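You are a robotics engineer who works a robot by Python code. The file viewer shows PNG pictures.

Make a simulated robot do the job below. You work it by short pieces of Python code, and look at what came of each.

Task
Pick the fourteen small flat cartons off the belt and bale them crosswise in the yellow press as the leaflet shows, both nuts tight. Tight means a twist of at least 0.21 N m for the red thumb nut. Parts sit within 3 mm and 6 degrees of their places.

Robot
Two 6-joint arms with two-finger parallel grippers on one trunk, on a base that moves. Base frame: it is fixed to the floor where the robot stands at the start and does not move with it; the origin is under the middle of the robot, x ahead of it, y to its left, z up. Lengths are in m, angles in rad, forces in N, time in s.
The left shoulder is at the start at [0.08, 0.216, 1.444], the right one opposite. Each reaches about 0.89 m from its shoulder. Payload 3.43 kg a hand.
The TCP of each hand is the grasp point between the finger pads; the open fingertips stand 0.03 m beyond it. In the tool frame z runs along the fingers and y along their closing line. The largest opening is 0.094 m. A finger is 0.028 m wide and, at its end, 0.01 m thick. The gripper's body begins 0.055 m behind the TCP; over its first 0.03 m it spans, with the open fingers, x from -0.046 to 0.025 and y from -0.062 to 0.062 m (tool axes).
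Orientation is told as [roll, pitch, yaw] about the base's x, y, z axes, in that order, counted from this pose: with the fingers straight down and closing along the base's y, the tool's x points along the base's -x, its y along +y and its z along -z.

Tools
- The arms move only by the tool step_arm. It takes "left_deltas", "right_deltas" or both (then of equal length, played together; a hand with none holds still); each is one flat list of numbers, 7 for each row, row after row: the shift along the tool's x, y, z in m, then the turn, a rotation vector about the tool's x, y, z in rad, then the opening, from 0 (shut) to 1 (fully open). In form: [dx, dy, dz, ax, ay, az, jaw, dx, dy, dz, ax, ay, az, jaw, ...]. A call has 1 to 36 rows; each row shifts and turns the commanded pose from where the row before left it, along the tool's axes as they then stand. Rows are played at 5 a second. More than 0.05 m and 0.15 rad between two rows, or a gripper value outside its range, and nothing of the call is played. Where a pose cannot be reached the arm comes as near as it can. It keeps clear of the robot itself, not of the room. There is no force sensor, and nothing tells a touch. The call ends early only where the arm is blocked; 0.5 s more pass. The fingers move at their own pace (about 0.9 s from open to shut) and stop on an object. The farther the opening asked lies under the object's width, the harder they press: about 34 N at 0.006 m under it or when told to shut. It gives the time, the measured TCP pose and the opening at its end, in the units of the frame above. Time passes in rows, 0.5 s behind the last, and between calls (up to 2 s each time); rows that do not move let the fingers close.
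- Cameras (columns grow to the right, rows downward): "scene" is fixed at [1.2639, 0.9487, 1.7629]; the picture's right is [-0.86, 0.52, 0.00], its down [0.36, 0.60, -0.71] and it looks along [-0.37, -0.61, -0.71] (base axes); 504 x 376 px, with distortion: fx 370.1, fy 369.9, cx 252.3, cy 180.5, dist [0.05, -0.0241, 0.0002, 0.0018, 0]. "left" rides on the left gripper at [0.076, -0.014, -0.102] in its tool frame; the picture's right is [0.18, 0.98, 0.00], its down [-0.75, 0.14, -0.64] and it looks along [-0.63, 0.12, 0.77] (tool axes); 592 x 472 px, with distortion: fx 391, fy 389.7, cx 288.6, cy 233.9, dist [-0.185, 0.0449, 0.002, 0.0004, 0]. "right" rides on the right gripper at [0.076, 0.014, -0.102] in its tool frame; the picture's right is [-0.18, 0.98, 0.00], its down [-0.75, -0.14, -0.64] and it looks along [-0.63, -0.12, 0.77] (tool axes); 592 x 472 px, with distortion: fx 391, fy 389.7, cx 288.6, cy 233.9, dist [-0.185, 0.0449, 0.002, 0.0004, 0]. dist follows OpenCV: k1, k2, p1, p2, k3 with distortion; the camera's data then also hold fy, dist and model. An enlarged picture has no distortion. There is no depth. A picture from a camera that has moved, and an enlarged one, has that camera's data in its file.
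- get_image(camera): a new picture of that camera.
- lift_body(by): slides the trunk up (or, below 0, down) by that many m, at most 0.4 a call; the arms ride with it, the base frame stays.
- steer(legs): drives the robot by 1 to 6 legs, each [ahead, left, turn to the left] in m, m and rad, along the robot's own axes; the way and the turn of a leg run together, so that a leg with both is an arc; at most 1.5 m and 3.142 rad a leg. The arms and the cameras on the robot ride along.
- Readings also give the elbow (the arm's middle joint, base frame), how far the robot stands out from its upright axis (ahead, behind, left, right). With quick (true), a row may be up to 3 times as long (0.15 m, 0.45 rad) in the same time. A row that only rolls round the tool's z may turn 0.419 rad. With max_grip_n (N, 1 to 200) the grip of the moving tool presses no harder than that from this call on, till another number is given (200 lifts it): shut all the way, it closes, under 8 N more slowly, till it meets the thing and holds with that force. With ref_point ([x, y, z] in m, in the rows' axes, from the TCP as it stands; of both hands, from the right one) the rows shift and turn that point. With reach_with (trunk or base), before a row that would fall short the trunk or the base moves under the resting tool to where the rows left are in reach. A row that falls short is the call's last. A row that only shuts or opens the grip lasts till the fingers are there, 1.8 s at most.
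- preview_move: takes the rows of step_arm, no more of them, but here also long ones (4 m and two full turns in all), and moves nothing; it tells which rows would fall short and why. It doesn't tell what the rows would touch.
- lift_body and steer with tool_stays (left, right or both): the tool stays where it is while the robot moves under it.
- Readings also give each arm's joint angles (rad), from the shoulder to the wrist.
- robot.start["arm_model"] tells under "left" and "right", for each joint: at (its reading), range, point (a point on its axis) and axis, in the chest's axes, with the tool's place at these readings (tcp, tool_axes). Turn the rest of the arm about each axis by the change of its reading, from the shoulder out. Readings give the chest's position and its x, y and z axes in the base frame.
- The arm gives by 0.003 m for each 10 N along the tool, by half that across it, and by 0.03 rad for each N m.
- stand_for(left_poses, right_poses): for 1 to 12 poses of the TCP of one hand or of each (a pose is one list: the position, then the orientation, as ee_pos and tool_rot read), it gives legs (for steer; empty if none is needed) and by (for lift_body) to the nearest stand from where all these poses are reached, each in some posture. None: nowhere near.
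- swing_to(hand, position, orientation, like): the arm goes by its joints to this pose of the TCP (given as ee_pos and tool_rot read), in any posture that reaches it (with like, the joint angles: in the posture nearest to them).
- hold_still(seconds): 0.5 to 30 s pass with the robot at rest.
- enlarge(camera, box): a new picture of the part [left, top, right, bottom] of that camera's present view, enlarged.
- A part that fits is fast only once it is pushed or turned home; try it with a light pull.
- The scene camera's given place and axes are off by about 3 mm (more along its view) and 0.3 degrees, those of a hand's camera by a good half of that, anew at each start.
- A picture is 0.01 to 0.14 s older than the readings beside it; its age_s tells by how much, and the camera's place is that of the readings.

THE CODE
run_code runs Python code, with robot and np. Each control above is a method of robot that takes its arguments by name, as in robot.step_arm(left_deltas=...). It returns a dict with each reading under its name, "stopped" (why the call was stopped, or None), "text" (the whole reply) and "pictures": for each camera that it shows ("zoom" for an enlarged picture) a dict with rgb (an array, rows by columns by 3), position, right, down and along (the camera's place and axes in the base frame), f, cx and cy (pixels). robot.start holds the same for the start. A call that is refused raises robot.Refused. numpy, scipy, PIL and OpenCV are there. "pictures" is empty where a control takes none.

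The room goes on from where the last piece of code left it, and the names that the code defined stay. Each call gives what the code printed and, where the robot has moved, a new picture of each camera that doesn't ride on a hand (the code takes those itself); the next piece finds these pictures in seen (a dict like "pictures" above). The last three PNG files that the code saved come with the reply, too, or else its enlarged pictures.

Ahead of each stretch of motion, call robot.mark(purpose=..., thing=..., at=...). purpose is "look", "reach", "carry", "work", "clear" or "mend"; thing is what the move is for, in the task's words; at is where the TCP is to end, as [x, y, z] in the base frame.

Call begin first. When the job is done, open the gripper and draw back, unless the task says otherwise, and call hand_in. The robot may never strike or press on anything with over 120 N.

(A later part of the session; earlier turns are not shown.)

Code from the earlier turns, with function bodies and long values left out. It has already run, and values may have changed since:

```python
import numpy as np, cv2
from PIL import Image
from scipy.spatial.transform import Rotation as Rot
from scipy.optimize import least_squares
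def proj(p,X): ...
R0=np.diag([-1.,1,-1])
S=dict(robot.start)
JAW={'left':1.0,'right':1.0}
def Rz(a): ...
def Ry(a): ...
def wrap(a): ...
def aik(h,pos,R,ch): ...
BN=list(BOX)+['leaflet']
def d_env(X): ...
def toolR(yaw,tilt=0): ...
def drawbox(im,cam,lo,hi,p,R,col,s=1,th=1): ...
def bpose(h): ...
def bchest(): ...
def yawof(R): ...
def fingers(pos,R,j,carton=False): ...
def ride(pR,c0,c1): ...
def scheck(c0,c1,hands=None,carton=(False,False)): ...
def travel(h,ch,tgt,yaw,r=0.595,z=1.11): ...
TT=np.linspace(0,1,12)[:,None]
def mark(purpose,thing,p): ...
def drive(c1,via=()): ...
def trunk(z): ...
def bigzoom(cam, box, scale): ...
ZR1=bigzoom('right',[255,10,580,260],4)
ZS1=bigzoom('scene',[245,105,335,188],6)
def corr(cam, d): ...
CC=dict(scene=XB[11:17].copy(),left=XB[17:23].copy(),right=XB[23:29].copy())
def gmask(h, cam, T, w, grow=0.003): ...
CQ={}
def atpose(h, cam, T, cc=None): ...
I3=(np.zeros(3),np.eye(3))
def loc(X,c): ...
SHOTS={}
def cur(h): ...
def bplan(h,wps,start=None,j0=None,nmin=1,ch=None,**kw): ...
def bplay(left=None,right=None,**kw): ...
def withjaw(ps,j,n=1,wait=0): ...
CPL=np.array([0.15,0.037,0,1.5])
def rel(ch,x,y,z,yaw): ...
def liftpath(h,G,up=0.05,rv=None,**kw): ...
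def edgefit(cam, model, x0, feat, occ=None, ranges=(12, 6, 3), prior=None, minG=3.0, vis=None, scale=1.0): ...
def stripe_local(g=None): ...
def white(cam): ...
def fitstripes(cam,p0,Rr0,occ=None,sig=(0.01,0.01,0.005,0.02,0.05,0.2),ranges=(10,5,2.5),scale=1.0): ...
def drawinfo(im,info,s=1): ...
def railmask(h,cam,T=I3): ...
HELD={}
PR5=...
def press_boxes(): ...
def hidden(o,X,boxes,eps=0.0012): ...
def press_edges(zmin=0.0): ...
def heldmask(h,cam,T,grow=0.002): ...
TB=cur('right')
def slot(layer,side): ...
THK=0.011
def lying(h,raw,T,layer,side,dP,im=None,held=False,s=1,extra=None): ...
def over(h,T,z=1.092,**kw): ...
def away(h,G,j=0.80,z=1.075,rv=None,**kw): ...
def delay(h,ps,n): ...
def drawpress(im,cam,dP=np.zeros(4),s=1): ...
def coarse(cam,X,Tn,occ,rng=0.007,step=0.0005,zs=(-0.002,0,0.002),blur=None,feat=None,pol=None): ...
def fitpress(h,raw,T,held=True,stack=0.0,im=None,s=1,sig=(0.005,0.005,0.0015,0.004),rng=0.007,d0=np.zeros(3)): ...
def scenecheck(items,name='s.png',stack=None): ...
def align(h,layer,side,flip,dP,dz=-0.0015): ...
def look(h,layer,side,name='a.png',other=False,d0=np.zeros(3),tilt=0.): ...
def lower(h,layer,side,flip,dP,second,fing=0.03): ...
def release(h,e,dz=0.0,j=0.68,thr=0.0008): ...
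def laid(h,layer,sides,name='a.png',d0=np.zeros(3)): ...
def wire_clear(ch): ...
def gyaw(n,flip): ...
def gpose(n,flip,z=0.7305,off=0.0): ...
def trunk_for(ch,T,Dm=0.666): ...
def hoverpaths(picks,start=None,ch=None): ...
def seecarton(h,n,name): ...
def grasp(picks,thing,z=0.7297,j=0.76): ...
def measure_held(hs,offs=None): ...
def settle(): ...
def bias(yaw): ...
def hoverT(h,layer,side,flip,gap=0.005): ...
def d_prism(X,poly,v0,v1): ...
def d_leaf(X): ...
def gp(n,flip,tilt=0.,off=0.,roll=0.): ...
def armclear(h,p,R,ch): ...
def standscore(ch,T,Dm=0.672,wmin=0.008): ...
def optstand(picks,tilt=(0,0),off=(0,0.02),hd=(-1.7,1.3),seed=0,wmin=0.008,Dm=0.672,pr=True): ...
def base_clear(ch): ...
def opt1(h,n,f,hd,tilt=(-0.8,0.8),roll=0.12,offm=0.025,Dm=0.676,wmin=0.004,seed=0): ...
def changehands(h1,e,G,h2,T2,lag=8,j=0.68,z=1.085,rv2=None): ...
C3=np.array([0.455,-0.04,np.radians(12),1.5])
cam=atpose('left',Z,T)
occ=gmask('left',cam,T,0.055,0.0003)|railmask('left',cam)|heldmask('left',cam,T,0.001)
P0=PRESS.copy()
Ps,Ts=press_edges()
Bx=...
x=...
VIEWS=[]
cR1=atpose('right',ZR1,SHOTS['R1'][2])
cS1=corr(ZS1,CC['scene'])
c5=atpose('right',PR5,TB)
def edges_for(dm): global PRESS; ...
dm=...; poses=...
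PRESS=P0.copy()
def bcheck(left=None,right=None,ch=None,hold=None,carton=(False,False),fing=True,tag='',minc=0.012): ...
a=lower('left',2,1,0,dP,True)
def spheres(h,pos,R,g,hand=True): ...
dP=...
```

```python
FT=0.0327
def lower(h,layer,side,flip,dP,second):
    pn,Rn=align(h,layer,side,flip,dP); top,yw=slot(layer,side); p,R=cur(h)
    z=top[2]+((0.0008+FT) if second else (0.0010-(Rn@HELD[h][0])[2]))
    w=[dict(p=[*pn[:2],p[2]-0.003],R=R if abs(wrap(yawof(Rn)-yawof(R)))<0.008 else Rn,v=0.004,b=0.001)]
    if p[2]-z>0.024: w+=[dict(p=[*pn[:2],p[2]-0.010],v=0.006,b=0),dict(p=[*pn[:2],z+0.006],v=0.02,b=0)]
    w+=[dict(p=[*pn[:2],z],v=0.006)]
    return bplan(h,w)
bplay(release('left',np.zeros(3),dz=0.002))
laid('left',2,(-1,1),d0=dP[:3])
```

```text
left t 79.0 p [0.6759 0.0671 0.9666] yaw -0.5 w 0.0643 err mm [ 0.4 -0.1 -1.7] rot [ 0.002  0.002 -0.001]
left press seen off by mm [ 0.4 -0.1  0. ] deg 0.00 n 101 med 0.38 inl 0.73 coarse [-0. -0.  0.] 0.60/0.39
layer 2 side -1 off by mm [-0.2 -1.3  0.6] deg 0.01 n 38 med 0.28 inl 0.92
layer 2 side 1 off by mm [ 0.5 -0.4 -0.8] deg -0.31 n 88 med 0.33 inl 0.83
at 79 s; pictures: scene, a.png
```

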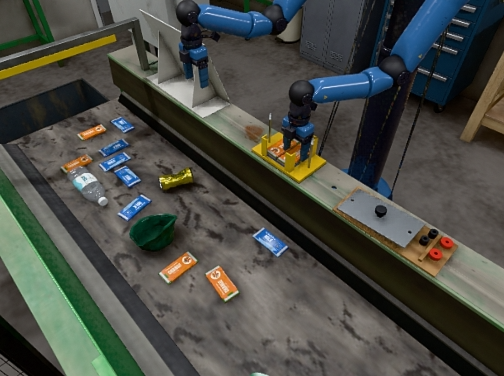

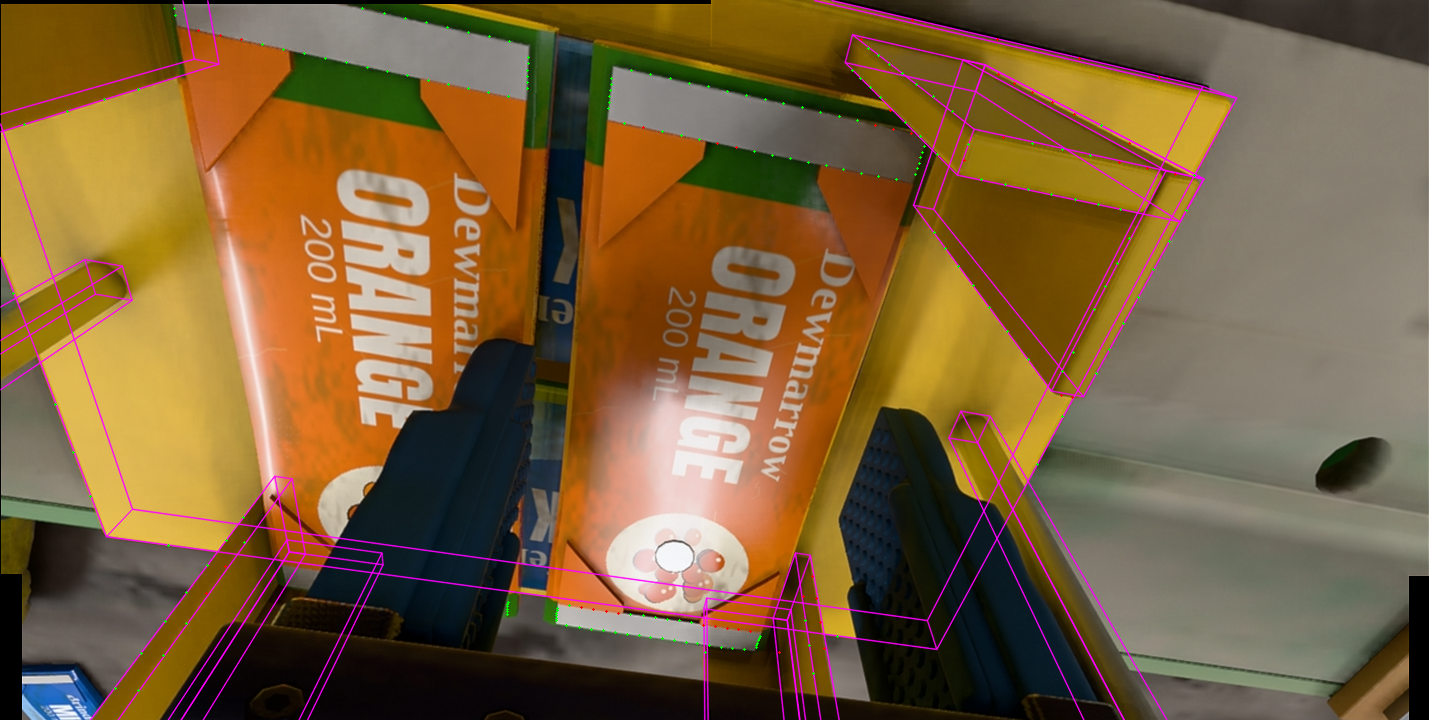

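```python
c0=bchest(); GLf=ride(travel('left',C3,CQ['B2'],gyaw('B2',0),r=0.55),C3,c0); a=away('left',GLf,z=1.085); print(GLf[0])
o=scheck(c0,C3,dict(left=GLf,right=cur('right')))
if bcheck(a,None):
    mark('reach','blue carton',gpose('B2',0)[0]); bplay(a); drive(C3); 
    picks=dict(left=('B2',0,0.)); c1=bchest(); c1[3]=min(trunk_for(c1,dict(left=gpose('B2',0,z=0.733)),0.670),1.5); print(c1)
    o=scheck(bchest(),c1); hp=hoverpaths(picks,o,c1)
    ok=bcheck(hp['left'],None,ch=c1,hold=o) and bcheck([(*gpose('B2',0,z=0.733),0.8)],None,ch=c1,hold=o)
    if ok:
        if c1[3]<1.497: trunk(c1[3])
        else: settle()
        hp=hoverpaths(picks); bplay(hp['left']); seecarton('left','B2','a.png')
```

```text
[0.7543 0.0858 1.1103]
ride left clear 0.058 rod2/45 ends [1.036 0.134 1.11 ] yaw 91
ride right clear 0.030 leaflet/28 ends [ 1.135 -0.268  1.109] yaw 12
ride leg [ 0.296 -0.109  0.211] base clear 0.216
 left rows 16 clear 0.004 rod2/47 D 0.580 q1 -0.39..-0.31 q2max 0.63 q6min -1.98 q7 0.38..1.69 
 right rows 1 clear 0.032 leaflet/28 D 0.589 q1 0.27..0.27 q2max 0.65 q6min -1.94 q7 -0.27..-0.27 
 arm to arm 0.242 OK
left t 82.7 p [0.7546 0.0861 1.11  ] yaw 79.0 w 0.0751 err mm [ 0.3  0.3 -0.3] rot [ 0.002  0.003 -0.002]
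drove to [ 0.4557 -0.0421  0.2101  1.4993] aim [ 0.455 -0.04   0.209  1.5  ] dt 3.8 stands out [0.664, 0.395, 0.323, 0.416]
[ 0.4557 -0.0421  0.2101  1.4858]
ride left clear 0.132 rod2/12 ends [1.036 0.133 1.096] yaw 91
ride right clear 0.096 leaflet/10 ends [ 1.136 -0.27   1.095] yaw 12
ride leg [0. 0. 0.] base clear 0.214
 left rows 11 clear 0.011 rod2/17 D 0.633 q1 -0.33..-0.31 q2max 0.61 q6min -1.95 q7 1.69..1.71 
 right rows 1 clear 0.096 leaflet/10 D 0.588 q1 0.27..0.27 q2max 0.65 q6min -1.94 q7 -0.27..-0.27 
 arm to arm 0.261 OK
 left rows 1 clear 0.021 rod2/17 D 0.670 q1 -0.30..-0.30 q2max 0.32 q6min -0.95 q7 1.68..1.68 
 right rows 1 clear 0.096 leaflet/10 D 0.588 q1 0.27..0.27 q2max 0.65 q6min -1.94 q7 -0.27..-0.27 
 arm to arm 0.291 OK
trunk [ 0.4563 -0.0412  0.21    1.4871] dt 0.8
left t 89.9 p [0.8711 0.14   0.7791] yaw 91.1 w 0.0751 err mm [-1.9  0.1 -0.9] rot [ 0.001  0.003 -0.003]
left B2 [0.8717 0.153  0.7093] moved mm [-1.1  3.1] deg -0.1 n 88 med 0.20 inl 0.94 0.76/0.65
at 90 s; pictures: scene, a.png
```

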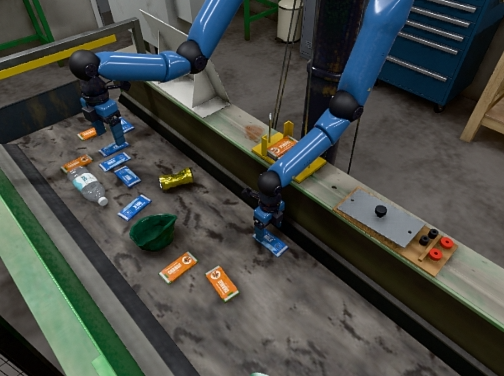

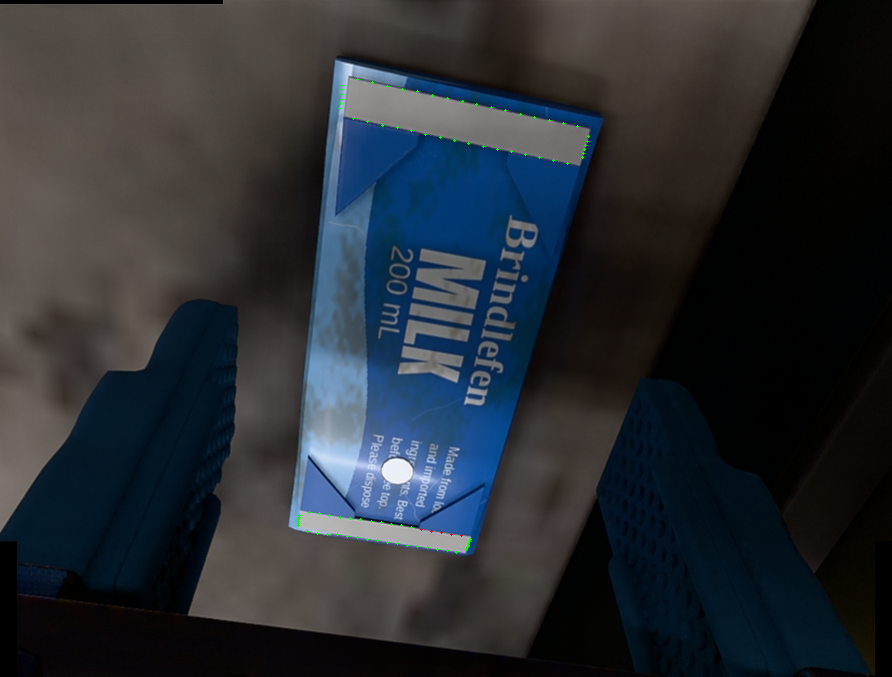

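```python
if grasp(picks,'blue carton',z=0.7330):
    measure_held(['left'])
    c0=bchest(); c1=c0.copy(); c1[3]=trunk_for(c0,dict(right=gpose('B4',0,z=0.731)),0.668); print(c1)
    GLf=rel(c0,0.675,0.27,1.15,-np.pi/2); p,R=cur('left')
    a=bplan('left',[dict(p=p+[0.012,0.006,0.04],v=0.025,b=0.02),dict(p=[0.96,0.24,0.90],R=toolR(np.radians(15)),b=0.08),dict(p=GLf[0],R=GLf[1])])
    ok=bcheck(a,None,carton=(True,False)); o=scheck(c0,c1,dict(left=GLf,right=cur('right')),carton=(True,False))
    picks=dict(right=('B4',0,0.)); hp=hoverpaths(picks,o,c1)
    ok&=bcheck(None,hp['right'],ch=c1,hold=o,carton=(True,False)) and bcheck(None,[(*gpose('B4',0),0.8)],ch=c1,hold=o)
    if ok:
        mark('carry','blue carton',GLf[0]); bplay(a); mark('reach','blue carton',gpose('B4',0)[0]); trunk(c1[3])
        hp=hoverpaths(picks); bplay(None,hp['right']); seecarton('right','B4','a.png')
        ZC=bigzoom('scene',[215,0,420,130],4); Image.fromarray((255*(ZC['rgb']/255.)**0.6).astype(np.uint8)).save('b.png'); CHC=bchest()
```

```text
left rows 6 clear 0.012 rod2/17 D 0.669 q1 -0.32..-0.30 q2max 0.31 q6min -1.15 q7 1.68..1.70 
 right rows 1 clear 0.097 leaflet/10 D 0.587 q1 0.27..0.27 q2max 0.64 q6min -1.94 q7 -0.27..-0.27 
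 arm to arm 0.291 OK
left t 93.7 p [0.8737 0.1525 0.7331] yaw 91.1 w 0.0541 err mm [ 2.  -0.5  0.1] rot [-0.003 -0.004 -0.   ]
left in hand [-0.5 -0.1 25.4] turn deg [ 0.   -0.27 -0.01] n 82 med 0.38 inl 0.87
[ 0.4564 -0.0401  0.2101  1.308 ]
 left rows 26 clear 0.022 rod2/17 D 0.663 q1 -0.29..0.09 q2max 0.82 q6min -1.97 q7 -1.66..1.67 
 right rows 1 clear 0.097 leaflet/10 D 0.588 q1 0.27..0.27 q2max 0.64 q6min -1.94 q7 -0.27..-0.27 
 arm to arm 0.291 OK
ride left clear 0.102 tray/12 ends [1.06  0.365 0.971] yaw -78
ride right clear 0.053 leaflet/7 ends [ 1.136 -0.268  0.916] yaw 12
ride leg [0. 0. 0.] base clear 0.216
 left rows 1 clear 0.102 tray/12 D 0.612 q1 0.09..0.09 q2max 0.82 q6min -1.97 q7 -1.66..-1.66 
 right rows 6 clear 0.031 bottle/42 D 0.634 q1 0.28..0.36 q2max 0.64 q6min -1.92 q7 -0.36..-0.27 
 arm to arm 0.291 OK
 left rows 1 clear 0.102 tray/12 D 0.612 q1 0.09..0.09 q2max 0.82 q6min -1.97 q7 -1.66..-1.66 
 right rows 1 clear 0.027 bottle/42 D 0.668 q1 0.35..0.35 q2max 0.68 q6min -1.33 q7 -0.35..-0.35 
 arm to arm 0.291 OK
left t 99.3 p [1.0606 0.3639 1.1508] yaw -77.7 w 0.0541 err mm [ 0.3 -0.8  0.8] rot [0.003 0.003 0.004]
trunk [ 0.4566 -0.0409  0.21    1.3078] dt 2.7
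right t 103.7 p [ 1.1205 -0.3144  0.7795] yaw 12.0 w 0.074 err mm [ 1.8  1.2 -0.5] rot [-0.003  0.     0.003]
right B4 [ 1.128  -0.3111  0.7082] moved mm [-0.5  2.5] deg -0.4 n 88 med 0.21 inl 0.86 0.76/0.67
at 104 s; pictures: scene, h.png, a.png, b.png
```

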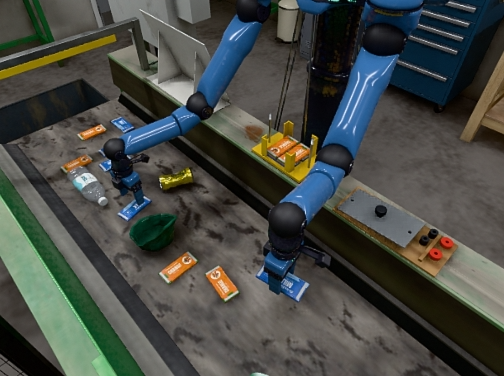

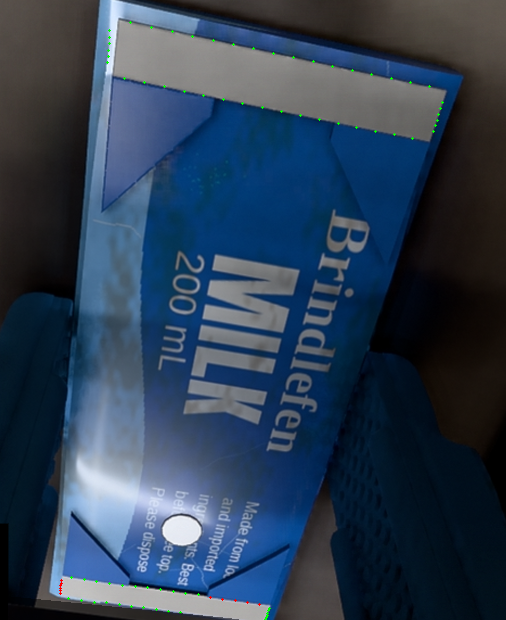

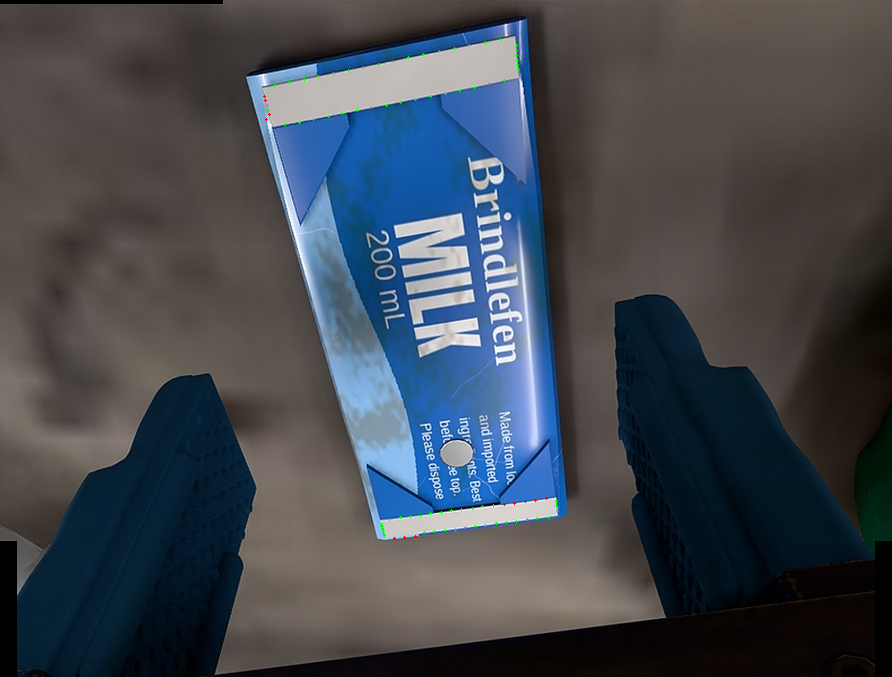

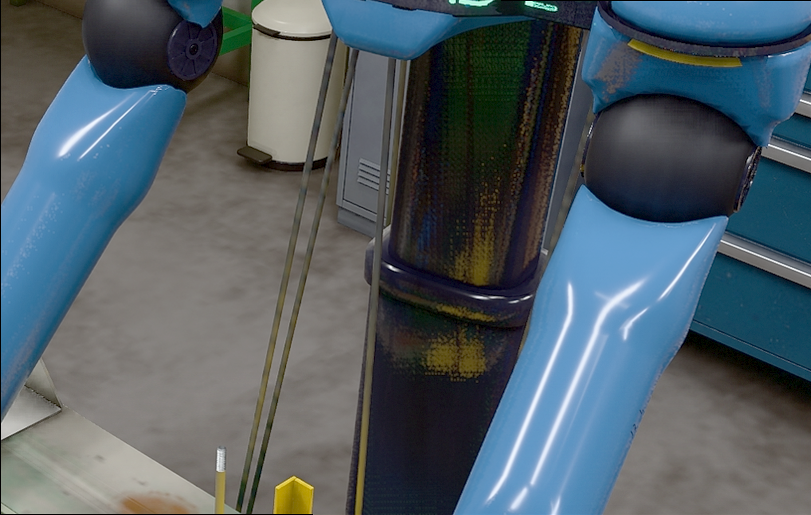

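```python
def grasp1(picks,thing,zs,j=0.76,minc=0.012):
    ps={}
    for h,(n,f,of) in picks.items():
        G=gpose(n,f,z=zs[h],off=of); ps[h]=bplan(h,[dict(p=G[0]+[0,0,0.015],R=G[1],j=j,v=0.025,b=0.01),dict(p=G[0],v=0.012)])
    N=max(len(x) for x in ps.values())
    for h in ps: ps[h]=withjaw(ps[h]+[ps[h][-1]]*(N-len(ps[h])),0,wait=1)
    if not bcheck(ps.get('left'),ps.get('right'),minc=minc): return False
    mark('reach',thing,G[0]); bplay(ps.get('left'),ps.get('right'),max_grip_n=16)
    ok=all(0.052<S[h+'_gripper_width']<0.056 for h in ps)
    if not ok: print('GRIP NOT AS EXPECTED')
    return ok
if grasp1(picks,'blue carton',dict(right=0.7315)):
    measure_held(['right'])
    c0=bchest(); cu=c0.copy(); cu[3]=1.5
    GR=rel(c0,0.635,-0.23,1.105-(1.5-c0[3]),-np.pi/2); b=liftpath('right',GR,up=0.07)
    ok=bcheck(None,b,carton=(True,True)); o=scheck(c0,cu,dict(left=cur('left'),right=GR),carton=(True,True)); o=scheck(cu,CPL,o,carton=(True,True))
    if ok:
        T=hoverT('right',3,-1,0); mark('carry','blue carton',T[0])
        bplay(None,b); trunk(1.5); drive(CPL); settle()
        b=over('right',T)
        if bcheck(None,b,carton=(True,True)):
            bplay(None,b); dP,e=look('right',3,-1)
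```

```text
left rows 1 clear 0.103 tray/12 D 0.613 q1 0.09..0.09 q2max 0.82 q6min -1.97 q7 -1.65..-1.65 
 right rows 6 clear 0.031 bottle/42 D 0.666 q1 0.35..0.35 q2max 0.67 q6min -1.52 q7 -0.35..-0.34 
 arm to arm 0.291 OK
right t 107.1 p [ 1.1267 -0.3126  0.7329] yaw 11.4 w 0.0543 err mm [-1.3 -1.4  1.4] rot [ 0.004 -0.     0.   ]
right in hand [-1.2 -1.1 23.3] turn deg [-0.07  1.28  0.06] n 88 med 0.24 inl 0.86
 left rows 1 clear 0.103 tray/12 D 0.613 q1 0.09..0.09 q2max 0.82 q6min -1.97 q7 -1.66..-1.66 
 right rows 16 clear 0.022 pot/53 D 0.658 q1 0.03..0.35 q2max 0.64 q6min -1.94 q7 -0.34..1.54 
 arm to arm 0.291 OK
ride left clear 0.102 tray/12 ends [1.061 0.363 1.164] yaw -78
ride right clear 0.081 leaflet/6 ends [ 1.126 -0.134  1.105] yaw -78
ride leg [0. 0. 0.] base clear 0.215
ride left clear 0.191 rod2/48 ends [0.825 0.306 1.164] yaw -90
ride right clear 0.104 leaflet/12 ends [ 0.785 -0.193  1.105] yaw -90
ride leg [-0.298  0.11  -0.21 ] base clear 0.215
right t 110.8 p [ 1.1266 -0.1329  0.9108] yaw -78.1 w 0.0543 err mm [ 0.7  0.7 -1.9] rot [ 0.002  0.007 -0.002]
trunk [ 0.4573 -0.0407  0.21    1.4995] dt 2.9
drove to [ 0.1548  0.038  -0.0042  1.4987] aim [0.15  0.037 0.    1.5  ] dt 2.3 stands out [0.727, 0.392, 0.373, 0.356]
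 left rows 1 clear 0.191 rod2/48 D 0.612 q1 0.09..0.09 q2max 0.82 q6min -1.97 q7 -1.65..-1.65 
 right rows 12 clear 0.005 rod1/48 D 0.583 q1 -0.48..0.01 q2max 0.62 q6min -1.98 q7 1.56..2.05 
 arm to arm 0.151 OK
right t 119.4 p [0.6459 0.039  1.0278] yaw -90.4 w 0.0543 err mm [-1.   0.7  1.7] rot [ 0.004 -0.    -0.001]
right in hand [-1.2 -1.1 23.2] turn deg [-0.04  1.37  0.06] n 88 med 0.32 inl 0.82
right press seen off by mm [-1.6 -1.5 -0.5] deg 0.03 n 120 med 0.43 inl 0.79 coarse [-1.5 -1.5  0. ] 0.72/0.51
>> held carton off its place by mm [ 0.7  1.2 60.7] deg 0.01
at 119 s; pictures: scene, h.png, a.png
```

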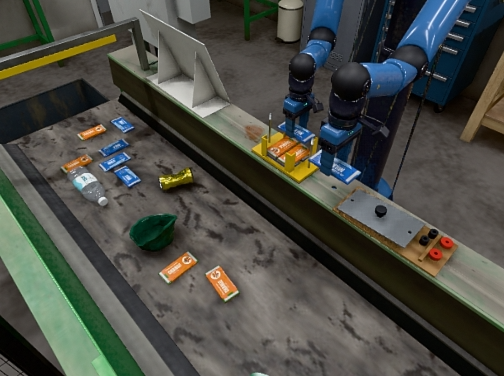

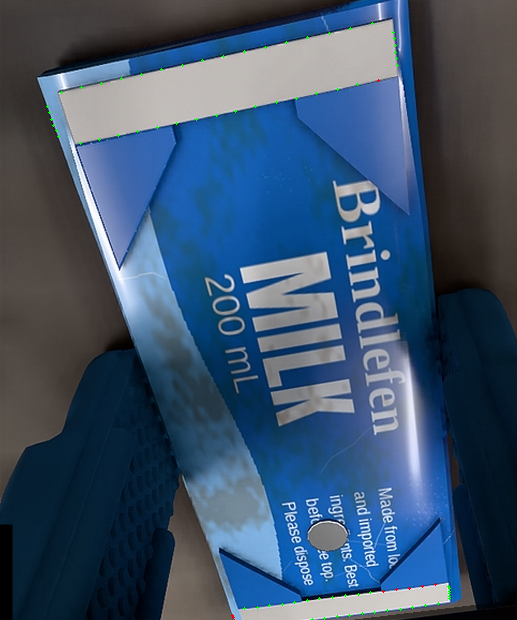

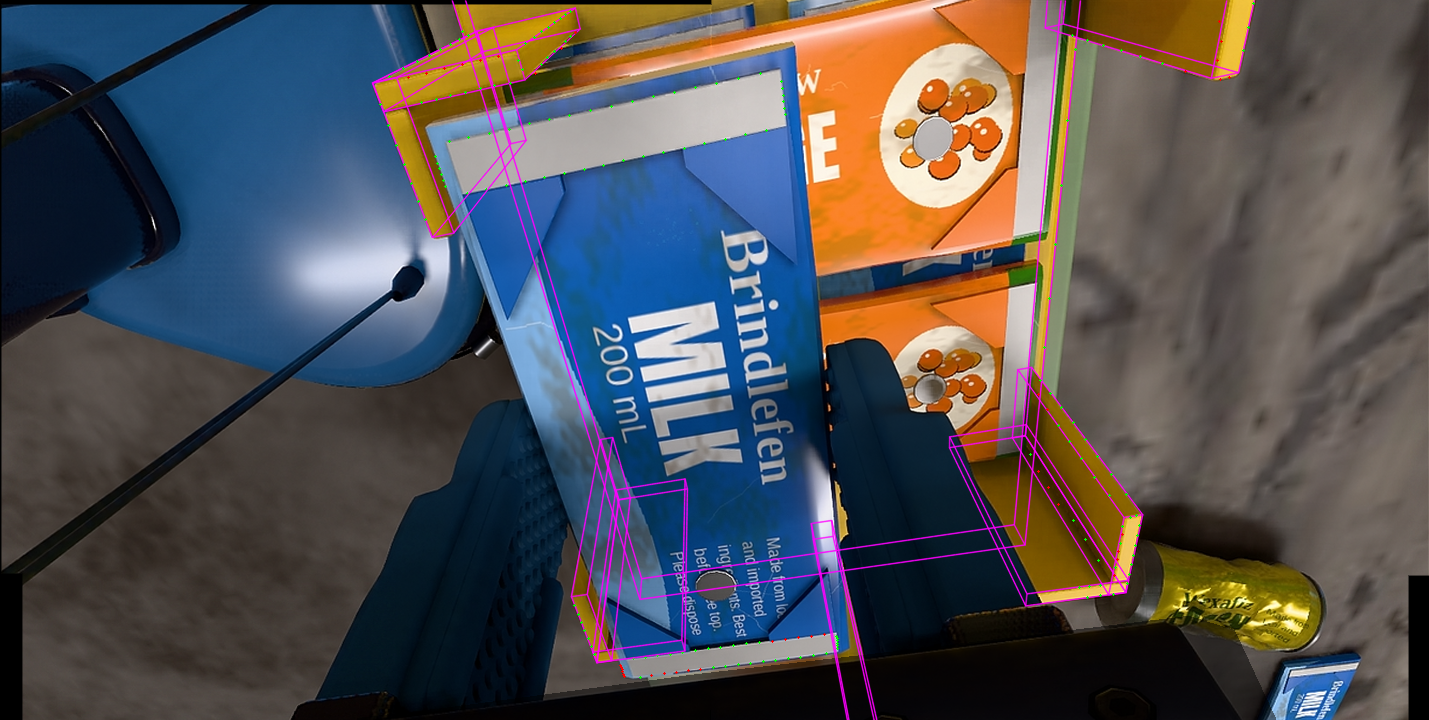

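```python
def inhand(h,raw,x0=0.0,z0=0.0235,im=None,s=1,tilt=0.,free=0.006):
    cam=atpose(h,raw,I3); occ=railmask(h,cam); sc=cam['f']/391; Rr=R0@Ry(tilt)
    p,R,info=fitstripes(cam,np.array([x0,0.0005 if h=='left' else 0.0,z0]),Rr,occ,sig=(0.01,0.00008,0.002,0.002,free,0.002),scale=max(1,sc/2),ranges=(14,6,3))
    if im is not None: drawinfo(im,info,s); im[occ>0]//=2
    print(h,'in hand',(p*1000).round(1),'turn deg',np.degrees(Rot.from_matrix(R0.T@R).as_rotvec()).round(2),'n',info['n'],'med %.2f inl %.2f'%(info['med'],info['inl']))
    return p,R
HELD['right']=(HELD['right'][0]*[1,0,1],HELD['right'][1])
dP,e=look('right',3,-1,d0=dP[:3])
b=lower('right',3,-1,0,dP,False)
if bcheck(None,b,carton=(True,True)):
    bplay(None,b); dP,e=look('right',3,-1,d0=dP[:3])
```

```text
right in hand [-1.2 -1.1 23.1] turn deg [-0.01  1.38  0.05] n 88 med 0.31 inl 0.81
right press seen off by mm [-1.7 -1.5 -0.5] deg 0.02 n 120 med 0.39 inl 0.79 coarse [-0. -0.  0.] 0.72/0.52
>> held carton off its place by mm [ 0.7  1.2 60.7] deg 0.01
 left rows 1 clear 0.190 rod2/48 D 0.612 q1 0.09..0.09 q2max 0.82 q6min -1.97 q7 -1.65..-1.65 
 right rows 6 clear 0.024 rod2/28 D 0.570 q1 -0.48..-0.48 q2max 0.33 q6min -1.87 q7 2.05..2.05 
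 arm to arm 0.170 OK
right t 120.8 p [0.6477 0.0374 0.9685] yaw -90.3 w 0.0543 err mm [ 2.5 -0.3 -0. ] rot [-0.    -0.     0.001]
right in hand [-1.2 -1.1 23.2] turn deg [-0.02  1.35  0.05] n 88 med 0.39 inl 0.84
right press seen off by mm [-1.3 -1.7 -0.9] deg 0.13 n 81 med 0.30 inl 0.96 coarse [ 0.5 -0.   0. ] 0.64/0.41
>> held carton off its place by mm [ 2.2 -0.2  1.8] deg 0.06
at 121 s; pictures: scene, a.png
```

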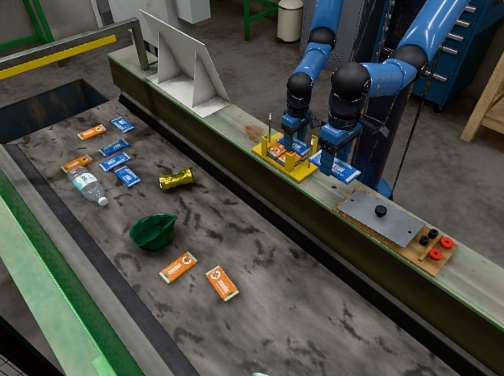

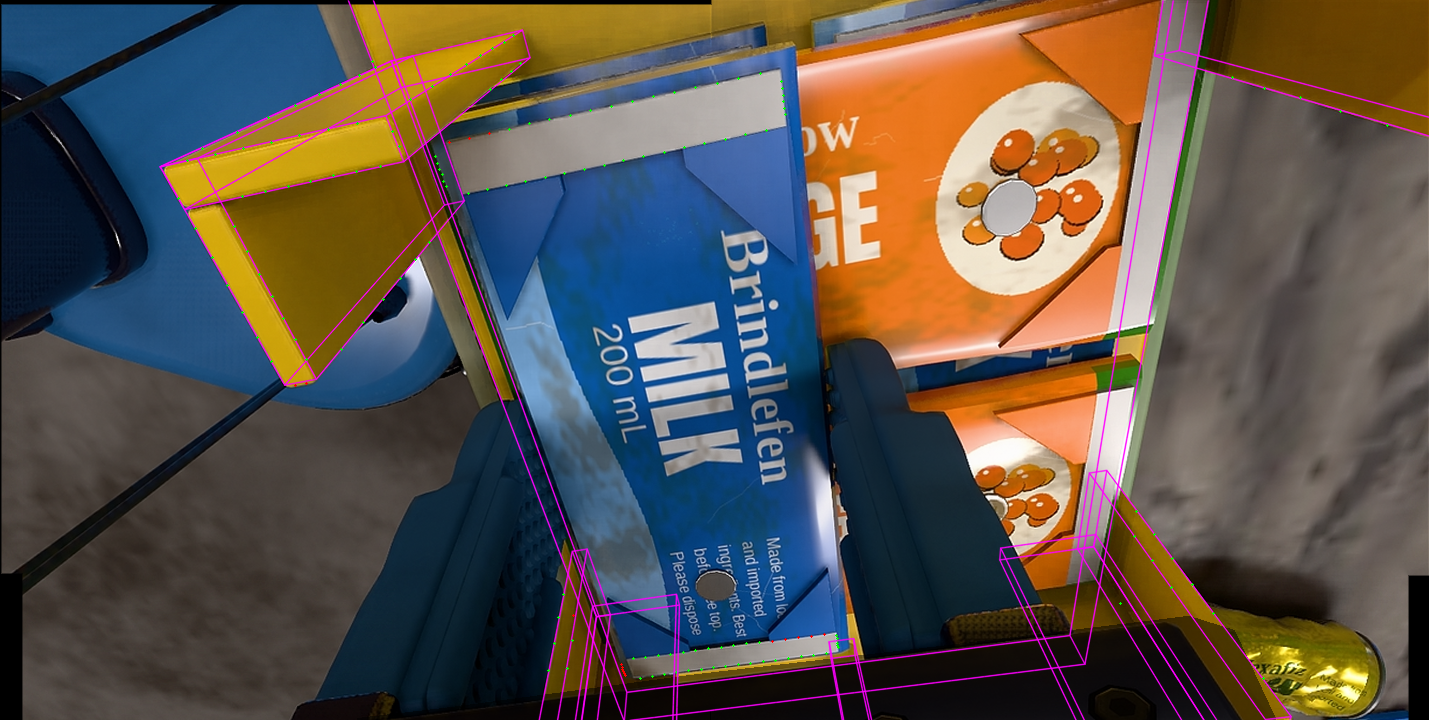

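```python
def inhand(h,raw,x0=0.0,z0=0.0235,im=None,s=1,tilt=0.,free=0.004):
    cam=atpose(h,raw,I3); occ=railmask(h,cam); sc=cam['f']/391; Ps,Ts,Is=stripe_local(); y0=0.0004 if h=='left' else 0.0
    def model(x): R=R0@Ry(tilt+x[2]); return np.array([x[0],y0,x[1]])+Ps@R.T,Ts@R.T,Is@R.T
    x,info=edgefit(cam,model,[x0,z0,0],white(cam),occ,(14,6,3),prior=lambda y:(y-[x0,z0,0])/np.array([0.01,0.002,free]),scale=max(1,sc/2))
    p,R=np.array([x[0],y0,x[1]]),R0@Ry(tilt+x[2])
    if im is not None: drawinfo(im,info,s); im[occ>0]//=2
    print(h,'in hand',(p*1000).round(1),'pitch deg %.1f'%np.degrees(tilt+x[2]),'n',info['n'],'med %.2f inl %.2f'%(info['med'],info['inl']))
    return p,R
dP,e=look('right',3,-1,d0=dP[:3])
Z=bigzoom('right',[140,0,400,150],4); cam=atpose('right',Z,I3); im=Z['rgb'].copy(); p_,R_=HELD['right']
drawbox(im,cam,[-0.06,-0.0275,-0.0105],[0.06,0.0275,-0.0025],p_,R_,(0,255,0)); drawbox(im,cam,[-0.058,-0.02475,0],[-0.051,0.02475,0],p_,R_,(255,0,0)); Image.fromarray(im).save('b.png')
```

```text
right in hand [-0.6  0.  21.3] pitch deg 2.8 n 85 med 0.66 inl 0.64
right press seen off by mm [-1.4 -1.7 -1. ] deg 0.15 n 80 med 0.28 inl 0.93 coarse [-0. -0.  0.] 0.68/0.44
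>> held carton off its place by mm [3.3 0.4 3.9] deg 0.02
at 121 s; pictures: a.png, b.png
```

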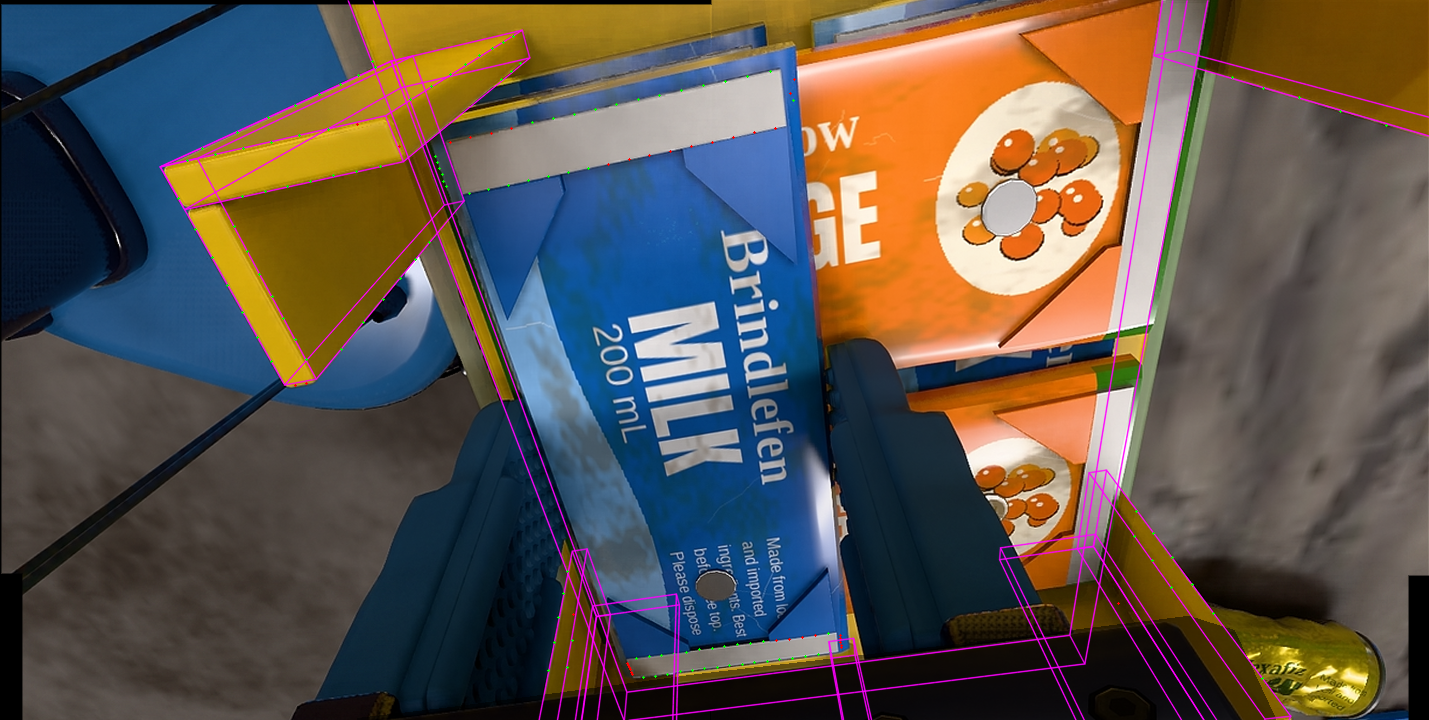

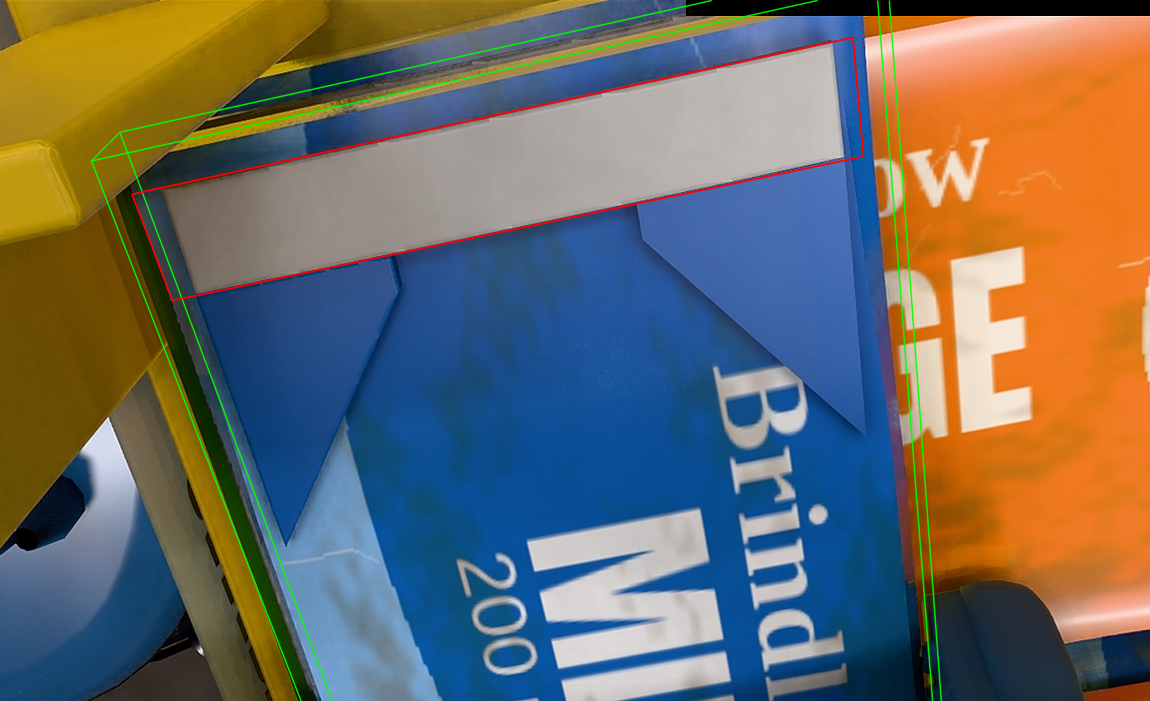

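```python
HZ={'right':0.7329-0.708,'left':0.7331-0.708}; HT={'left':0.,'right':0.}
def inhand(h,raw,x0=0.0,z0=None,im=None,s=1,tilt=None,free=0):
    cam=atpose(h,raw,I3); occ=railmask(h,cam); sc=cam['f']/391; Ps,Ts,Is=stripe_local(); y0=0.0004 if h=='left' else 0.0; R=R0@Ry(HT[h]); z0=HZ[h]
    c0=np.array([0,y0,0])+R[:,2]*-z0; ex=-R[:,0]
    lg=np.abs(Ts[:,1])>0.5; near=lg&(Ps[:,0]<0); far=lg&(Ps[:,0]>0)&(Ps[:,0]<0.055); out=[]
    for k in(near,far):
        def model(x): return c0+ex*x[0]+Ps[k]@R.T,Ts[k]@R.T,Is[k]@R.T
        x,info=edgefit(cam,model,[x0 if not out else out[0][0]],white(cam),occ,(14,6,3) if not out else (8,3),scale=max(1,sc/2),prior=lambda y:(y-x0)/0.02); out.append((x[0],info))
        if im is not None: drawinfo(im,info,s)
    print(h,'in hand x mm: near end %.1f far end %.1f'%(out[0][0]*1000,out[1][0]*1000),'n',out[0][1]['n'],out[1][1]['n'],'med %.2f'%out[0][1]['med'])
    HX[h]=out[0][0]; return c0+ex*out[0][0],R
HX={'left':0.,'right':-0.001}
def look(h,layer,side,name='a.png',other=False,d0=np.zeros(3)):
    Z=bigzoom(h,[0,0,592,300],2); im=Z['rgb'].copy(); HELD[h]=inhand(h,Z,im=im,x0=HX[h])
    dP=fitpress(h,Z,cur(h),im=im,stack=THK*(layer-(0 if other else 1)),d0=d0)
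    if other: lying(h,Z,cur(h),layer,-side,dP,im=im,held=True)
    Image.fromarray(im).save(name); top,yw=slot(layer,side); p,R=cur(h); e=Rz(-PRESS[3])@(p+R@HELD[h][0]-top-dP[:3])
    print('>> held carton off its place by mm',(e*1000).round(1),'deg %.2f'%np.degrees(wrap(2*(yawof(R@HELD[h][1]@R0)-yw))/2)); return dP,e
def measure_held(hs,offs=None):
    ims=[]
    for h in hs:
        Z=bigzoom(h,[195,0,425,300] if h=='left' else [150,0,385,300],2); im=Z['rgb'].copy(); HELD[h]=inhand(h,Z,im=im,x0=-(offs or {}).get(h,0)); ims.append(im[:620])
    Image.fromarray(np.hstack(ims)).save('h.png')
_g1=grasp1
def grasp1(picks,*a,**k):
    ok=_g1(picks,*a,**k)
    for h in picks: HZ[h]=cur(h)[0][2]-0.708; HT[h]=0.
    return ok
measure_held(['left']); dP,e=look('right',3,-1,d0=dP[:3])
def nudge(h,e,dz=0.0,gain=1.0):
    p,R=cur(h); d=-Rz(PRESS[3])@np.r_[e[:2],0]*gain+[0,0,dz]; ps=[(p+d*[0.5,0.5,1],R,0.0),(p+d,R,0.0)]; bplay(**{h:ps})
nudge('right',e,dz=0.0008); dP,e=look('right',3,-1,d0=dP[:3])
```

```text
left in hand x mm: near end -0.4 far end -0.6 n 32 16 med 0.38
right in hand x mm: near end -1.7 far end -1.9 n 32 16 med 0.45
right press seen off by mm [-1.3 -1.7 -1. ] deg 0.14 n 88 med 0.34 inl 0.92 coarse [-0. -0.  0.] 0.68/0.45
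>> held carton off its place by mm [ 3.3 -0.7  0.2] deg 0.01
right t 121.6 p [0.6429 0.0379 0.9683] yaw -90.2 w 0.0543 err mm [-1.5 -0.3 -1. ] rot [-0.001 -0.     0.001]
right in hand x mm: near end -1.7 far end -1.9 n 31 16 med 0.48
right press seen off by mm [-1.7 -2.3 -1.5] deg 0.22 n 75 med 0.25 inl 0.93 coarse [-0.  -0.5  0. ] 0.62/0.39
>> held carton off its place by mm [-1.2  0.3  0.6] deg 0.08
at 122 s; pictures: scene, h.png, a.png
```

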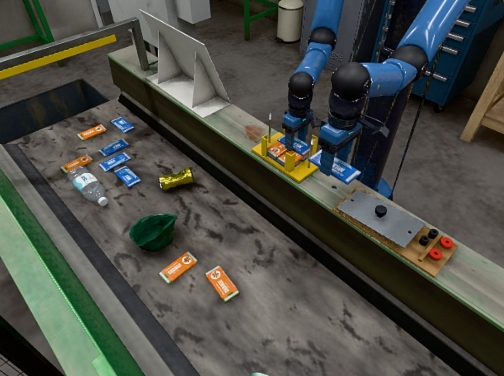

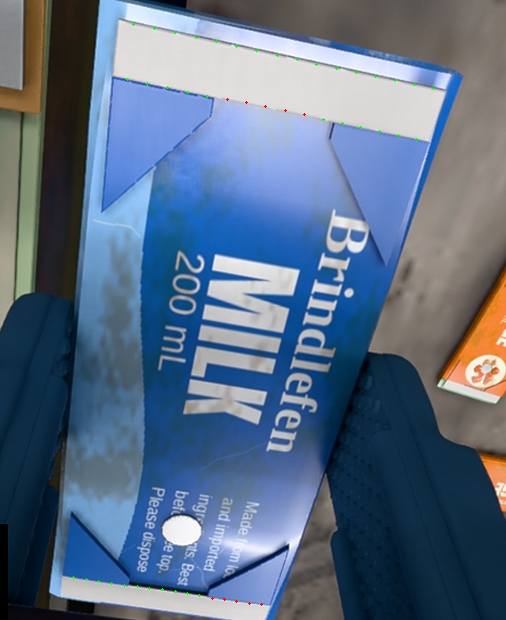

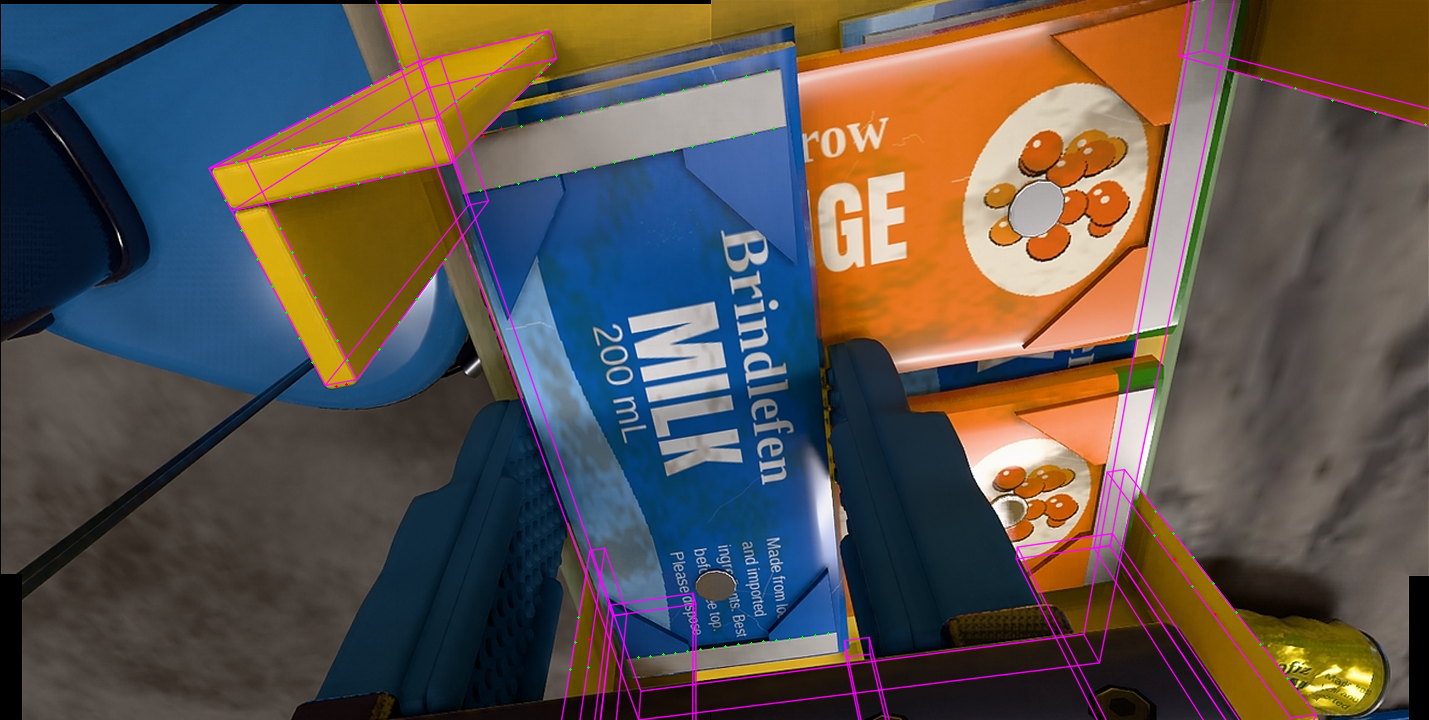

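```python
C4=np.array([0.458,0.025,np.radians(11),1.5]); c0=bchest(); print(wire_clear(C4))
GR=(np.array([0.80,-0.16,1.14]),toolR(gyaw('O3',1)-C4[2]))
T=hoverT('left',3,1,0)
ps=changehands('right',None,GR,'left',T,lag=5)
if bcheck(ps['left'],ps['right'],carton=(True,False)):
    mark('carry','blue carton',T[0]); bplay(ps['left'],ps['right']); dP,e=look('left',3,1,other=True)
```

```text
0.01890517113411905
 left rows 26 clear 0.026 rod2/52 D 0.612 q1 -0.43..0.09 q2max 0.82 q6min -1.98 q7 -1.66..-1.15 
 right rows 18 clear 0.023 rod1/42 D 0.592 q1 -0.48..-0.03 q2max 0.72 q6min -1.99 q7 0.20..2.05 
 arm to arm 0.108 OK
left t 127.9 p [0.7073 0.0374 1.0277] yaw -90.3 w 0.0541 err mm [ 1.5  0.2 -0.2] rot [ 0.     0.006 -0.   ]
right t 127.9 p [ 0.8013 -0.1607  1.1397] yaw -10.1 w 0.0752 err mm [ 1.3 -0.7 -0.3] rot [ 0.002  0.003 -0.007]
left in hand x mm: near end -0.4 far end -0.6 n 32 16 med 0.14
left press seen off by mm [-1.  -1.5 -0.5] deg -0.09 n 98 med 0.39 inl 0.78 coarse [-1.  -1.5  0. ] 0.69/0.48
layer 3 side -1 off by mm [-1.9  0.4 -0.3] deg -0.06 n 35 med 0.15 inl 0.97
>> held carton off its place by mm [ 2.3  0.7 58.6] deg -0.01
at 128 s; pictures: scene, a.png
```

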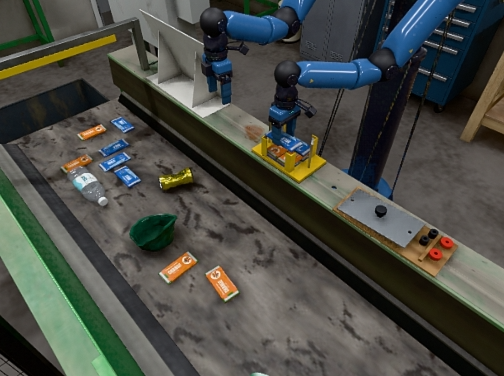

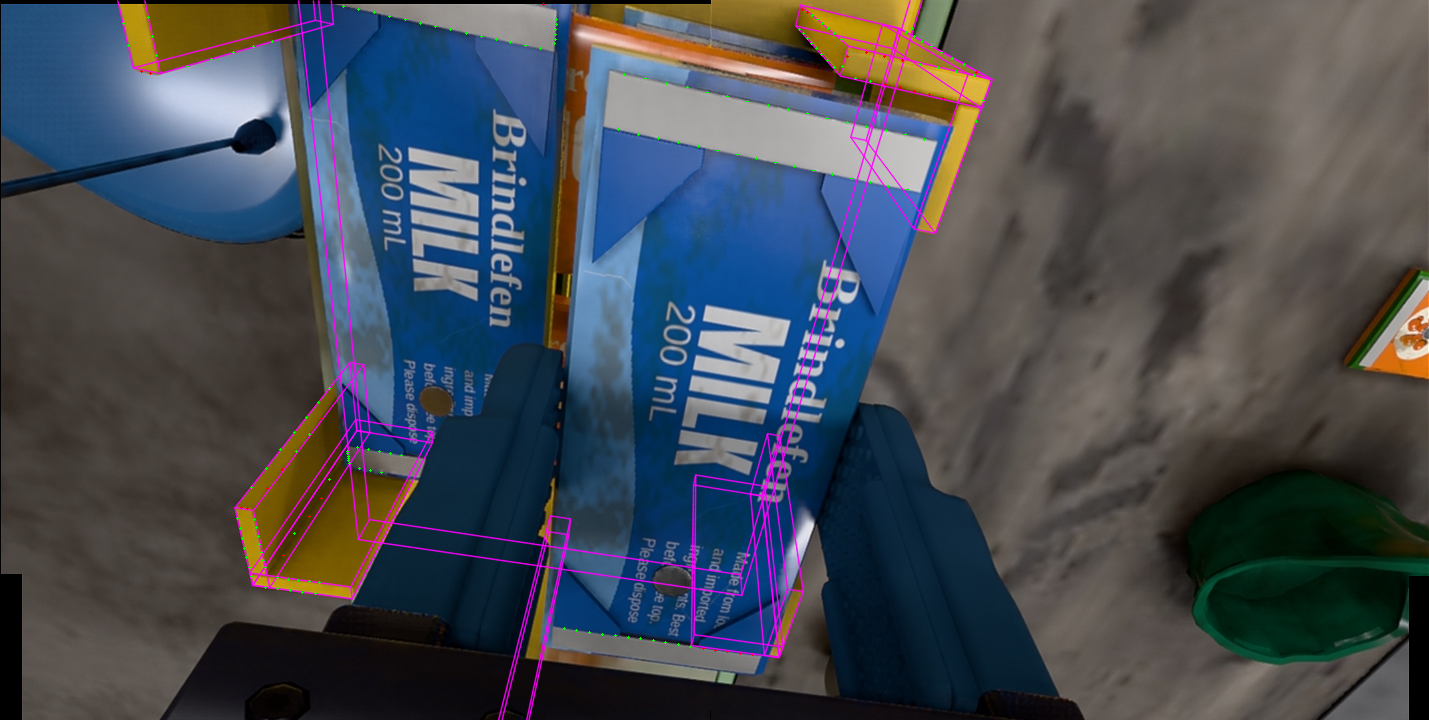

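```python
a=lower('left',3,1,0,dP,True)
if bcheck(a,None,carton=(True,False)):
    bplay(a); dP,e=look('left',3,1,d0=dP[:3],other=True)
```

```text
left rows 6 clear 0.026 rod2/52 D 0.611 q1 -0.43..-0.43 q2max 0.50 q6min -1.79 q7 -1.15..-1.15 
 right rows 1 clear 0.149 rod1/45 D 0.593 q1 -0.03..-0.03 q2max 0.72 q6min -1.98 q7 0.20..0.20 
 arm to arm 0.109 OK
left t 129.6 p [0.704  0.0358 0.9783] yaw -90.3 w 0.0541 err mm [-1.  -0.9  0.4] rot [-0.001 -0.001 -0.   ]
left in hand x mm: near end -0.4 far end -0.6 n 32 16 med 0.10
left press seen off by mm [-0.8 -1.9 -0.6] deg -0.09 n 87 med 0.55 inl 0.75 coarse [-0.  -0.5  0. ] 0.70/0.46
layer 3 side -1 off by mm [-1.8  0.4  0.2] deg 0.01 n 41 med 0.22 inl 0.95
>> held carton off its place by mm [-1.2 -0.6  9.4] deg -0.02
at 130 s; pictures: scene, a.png
```

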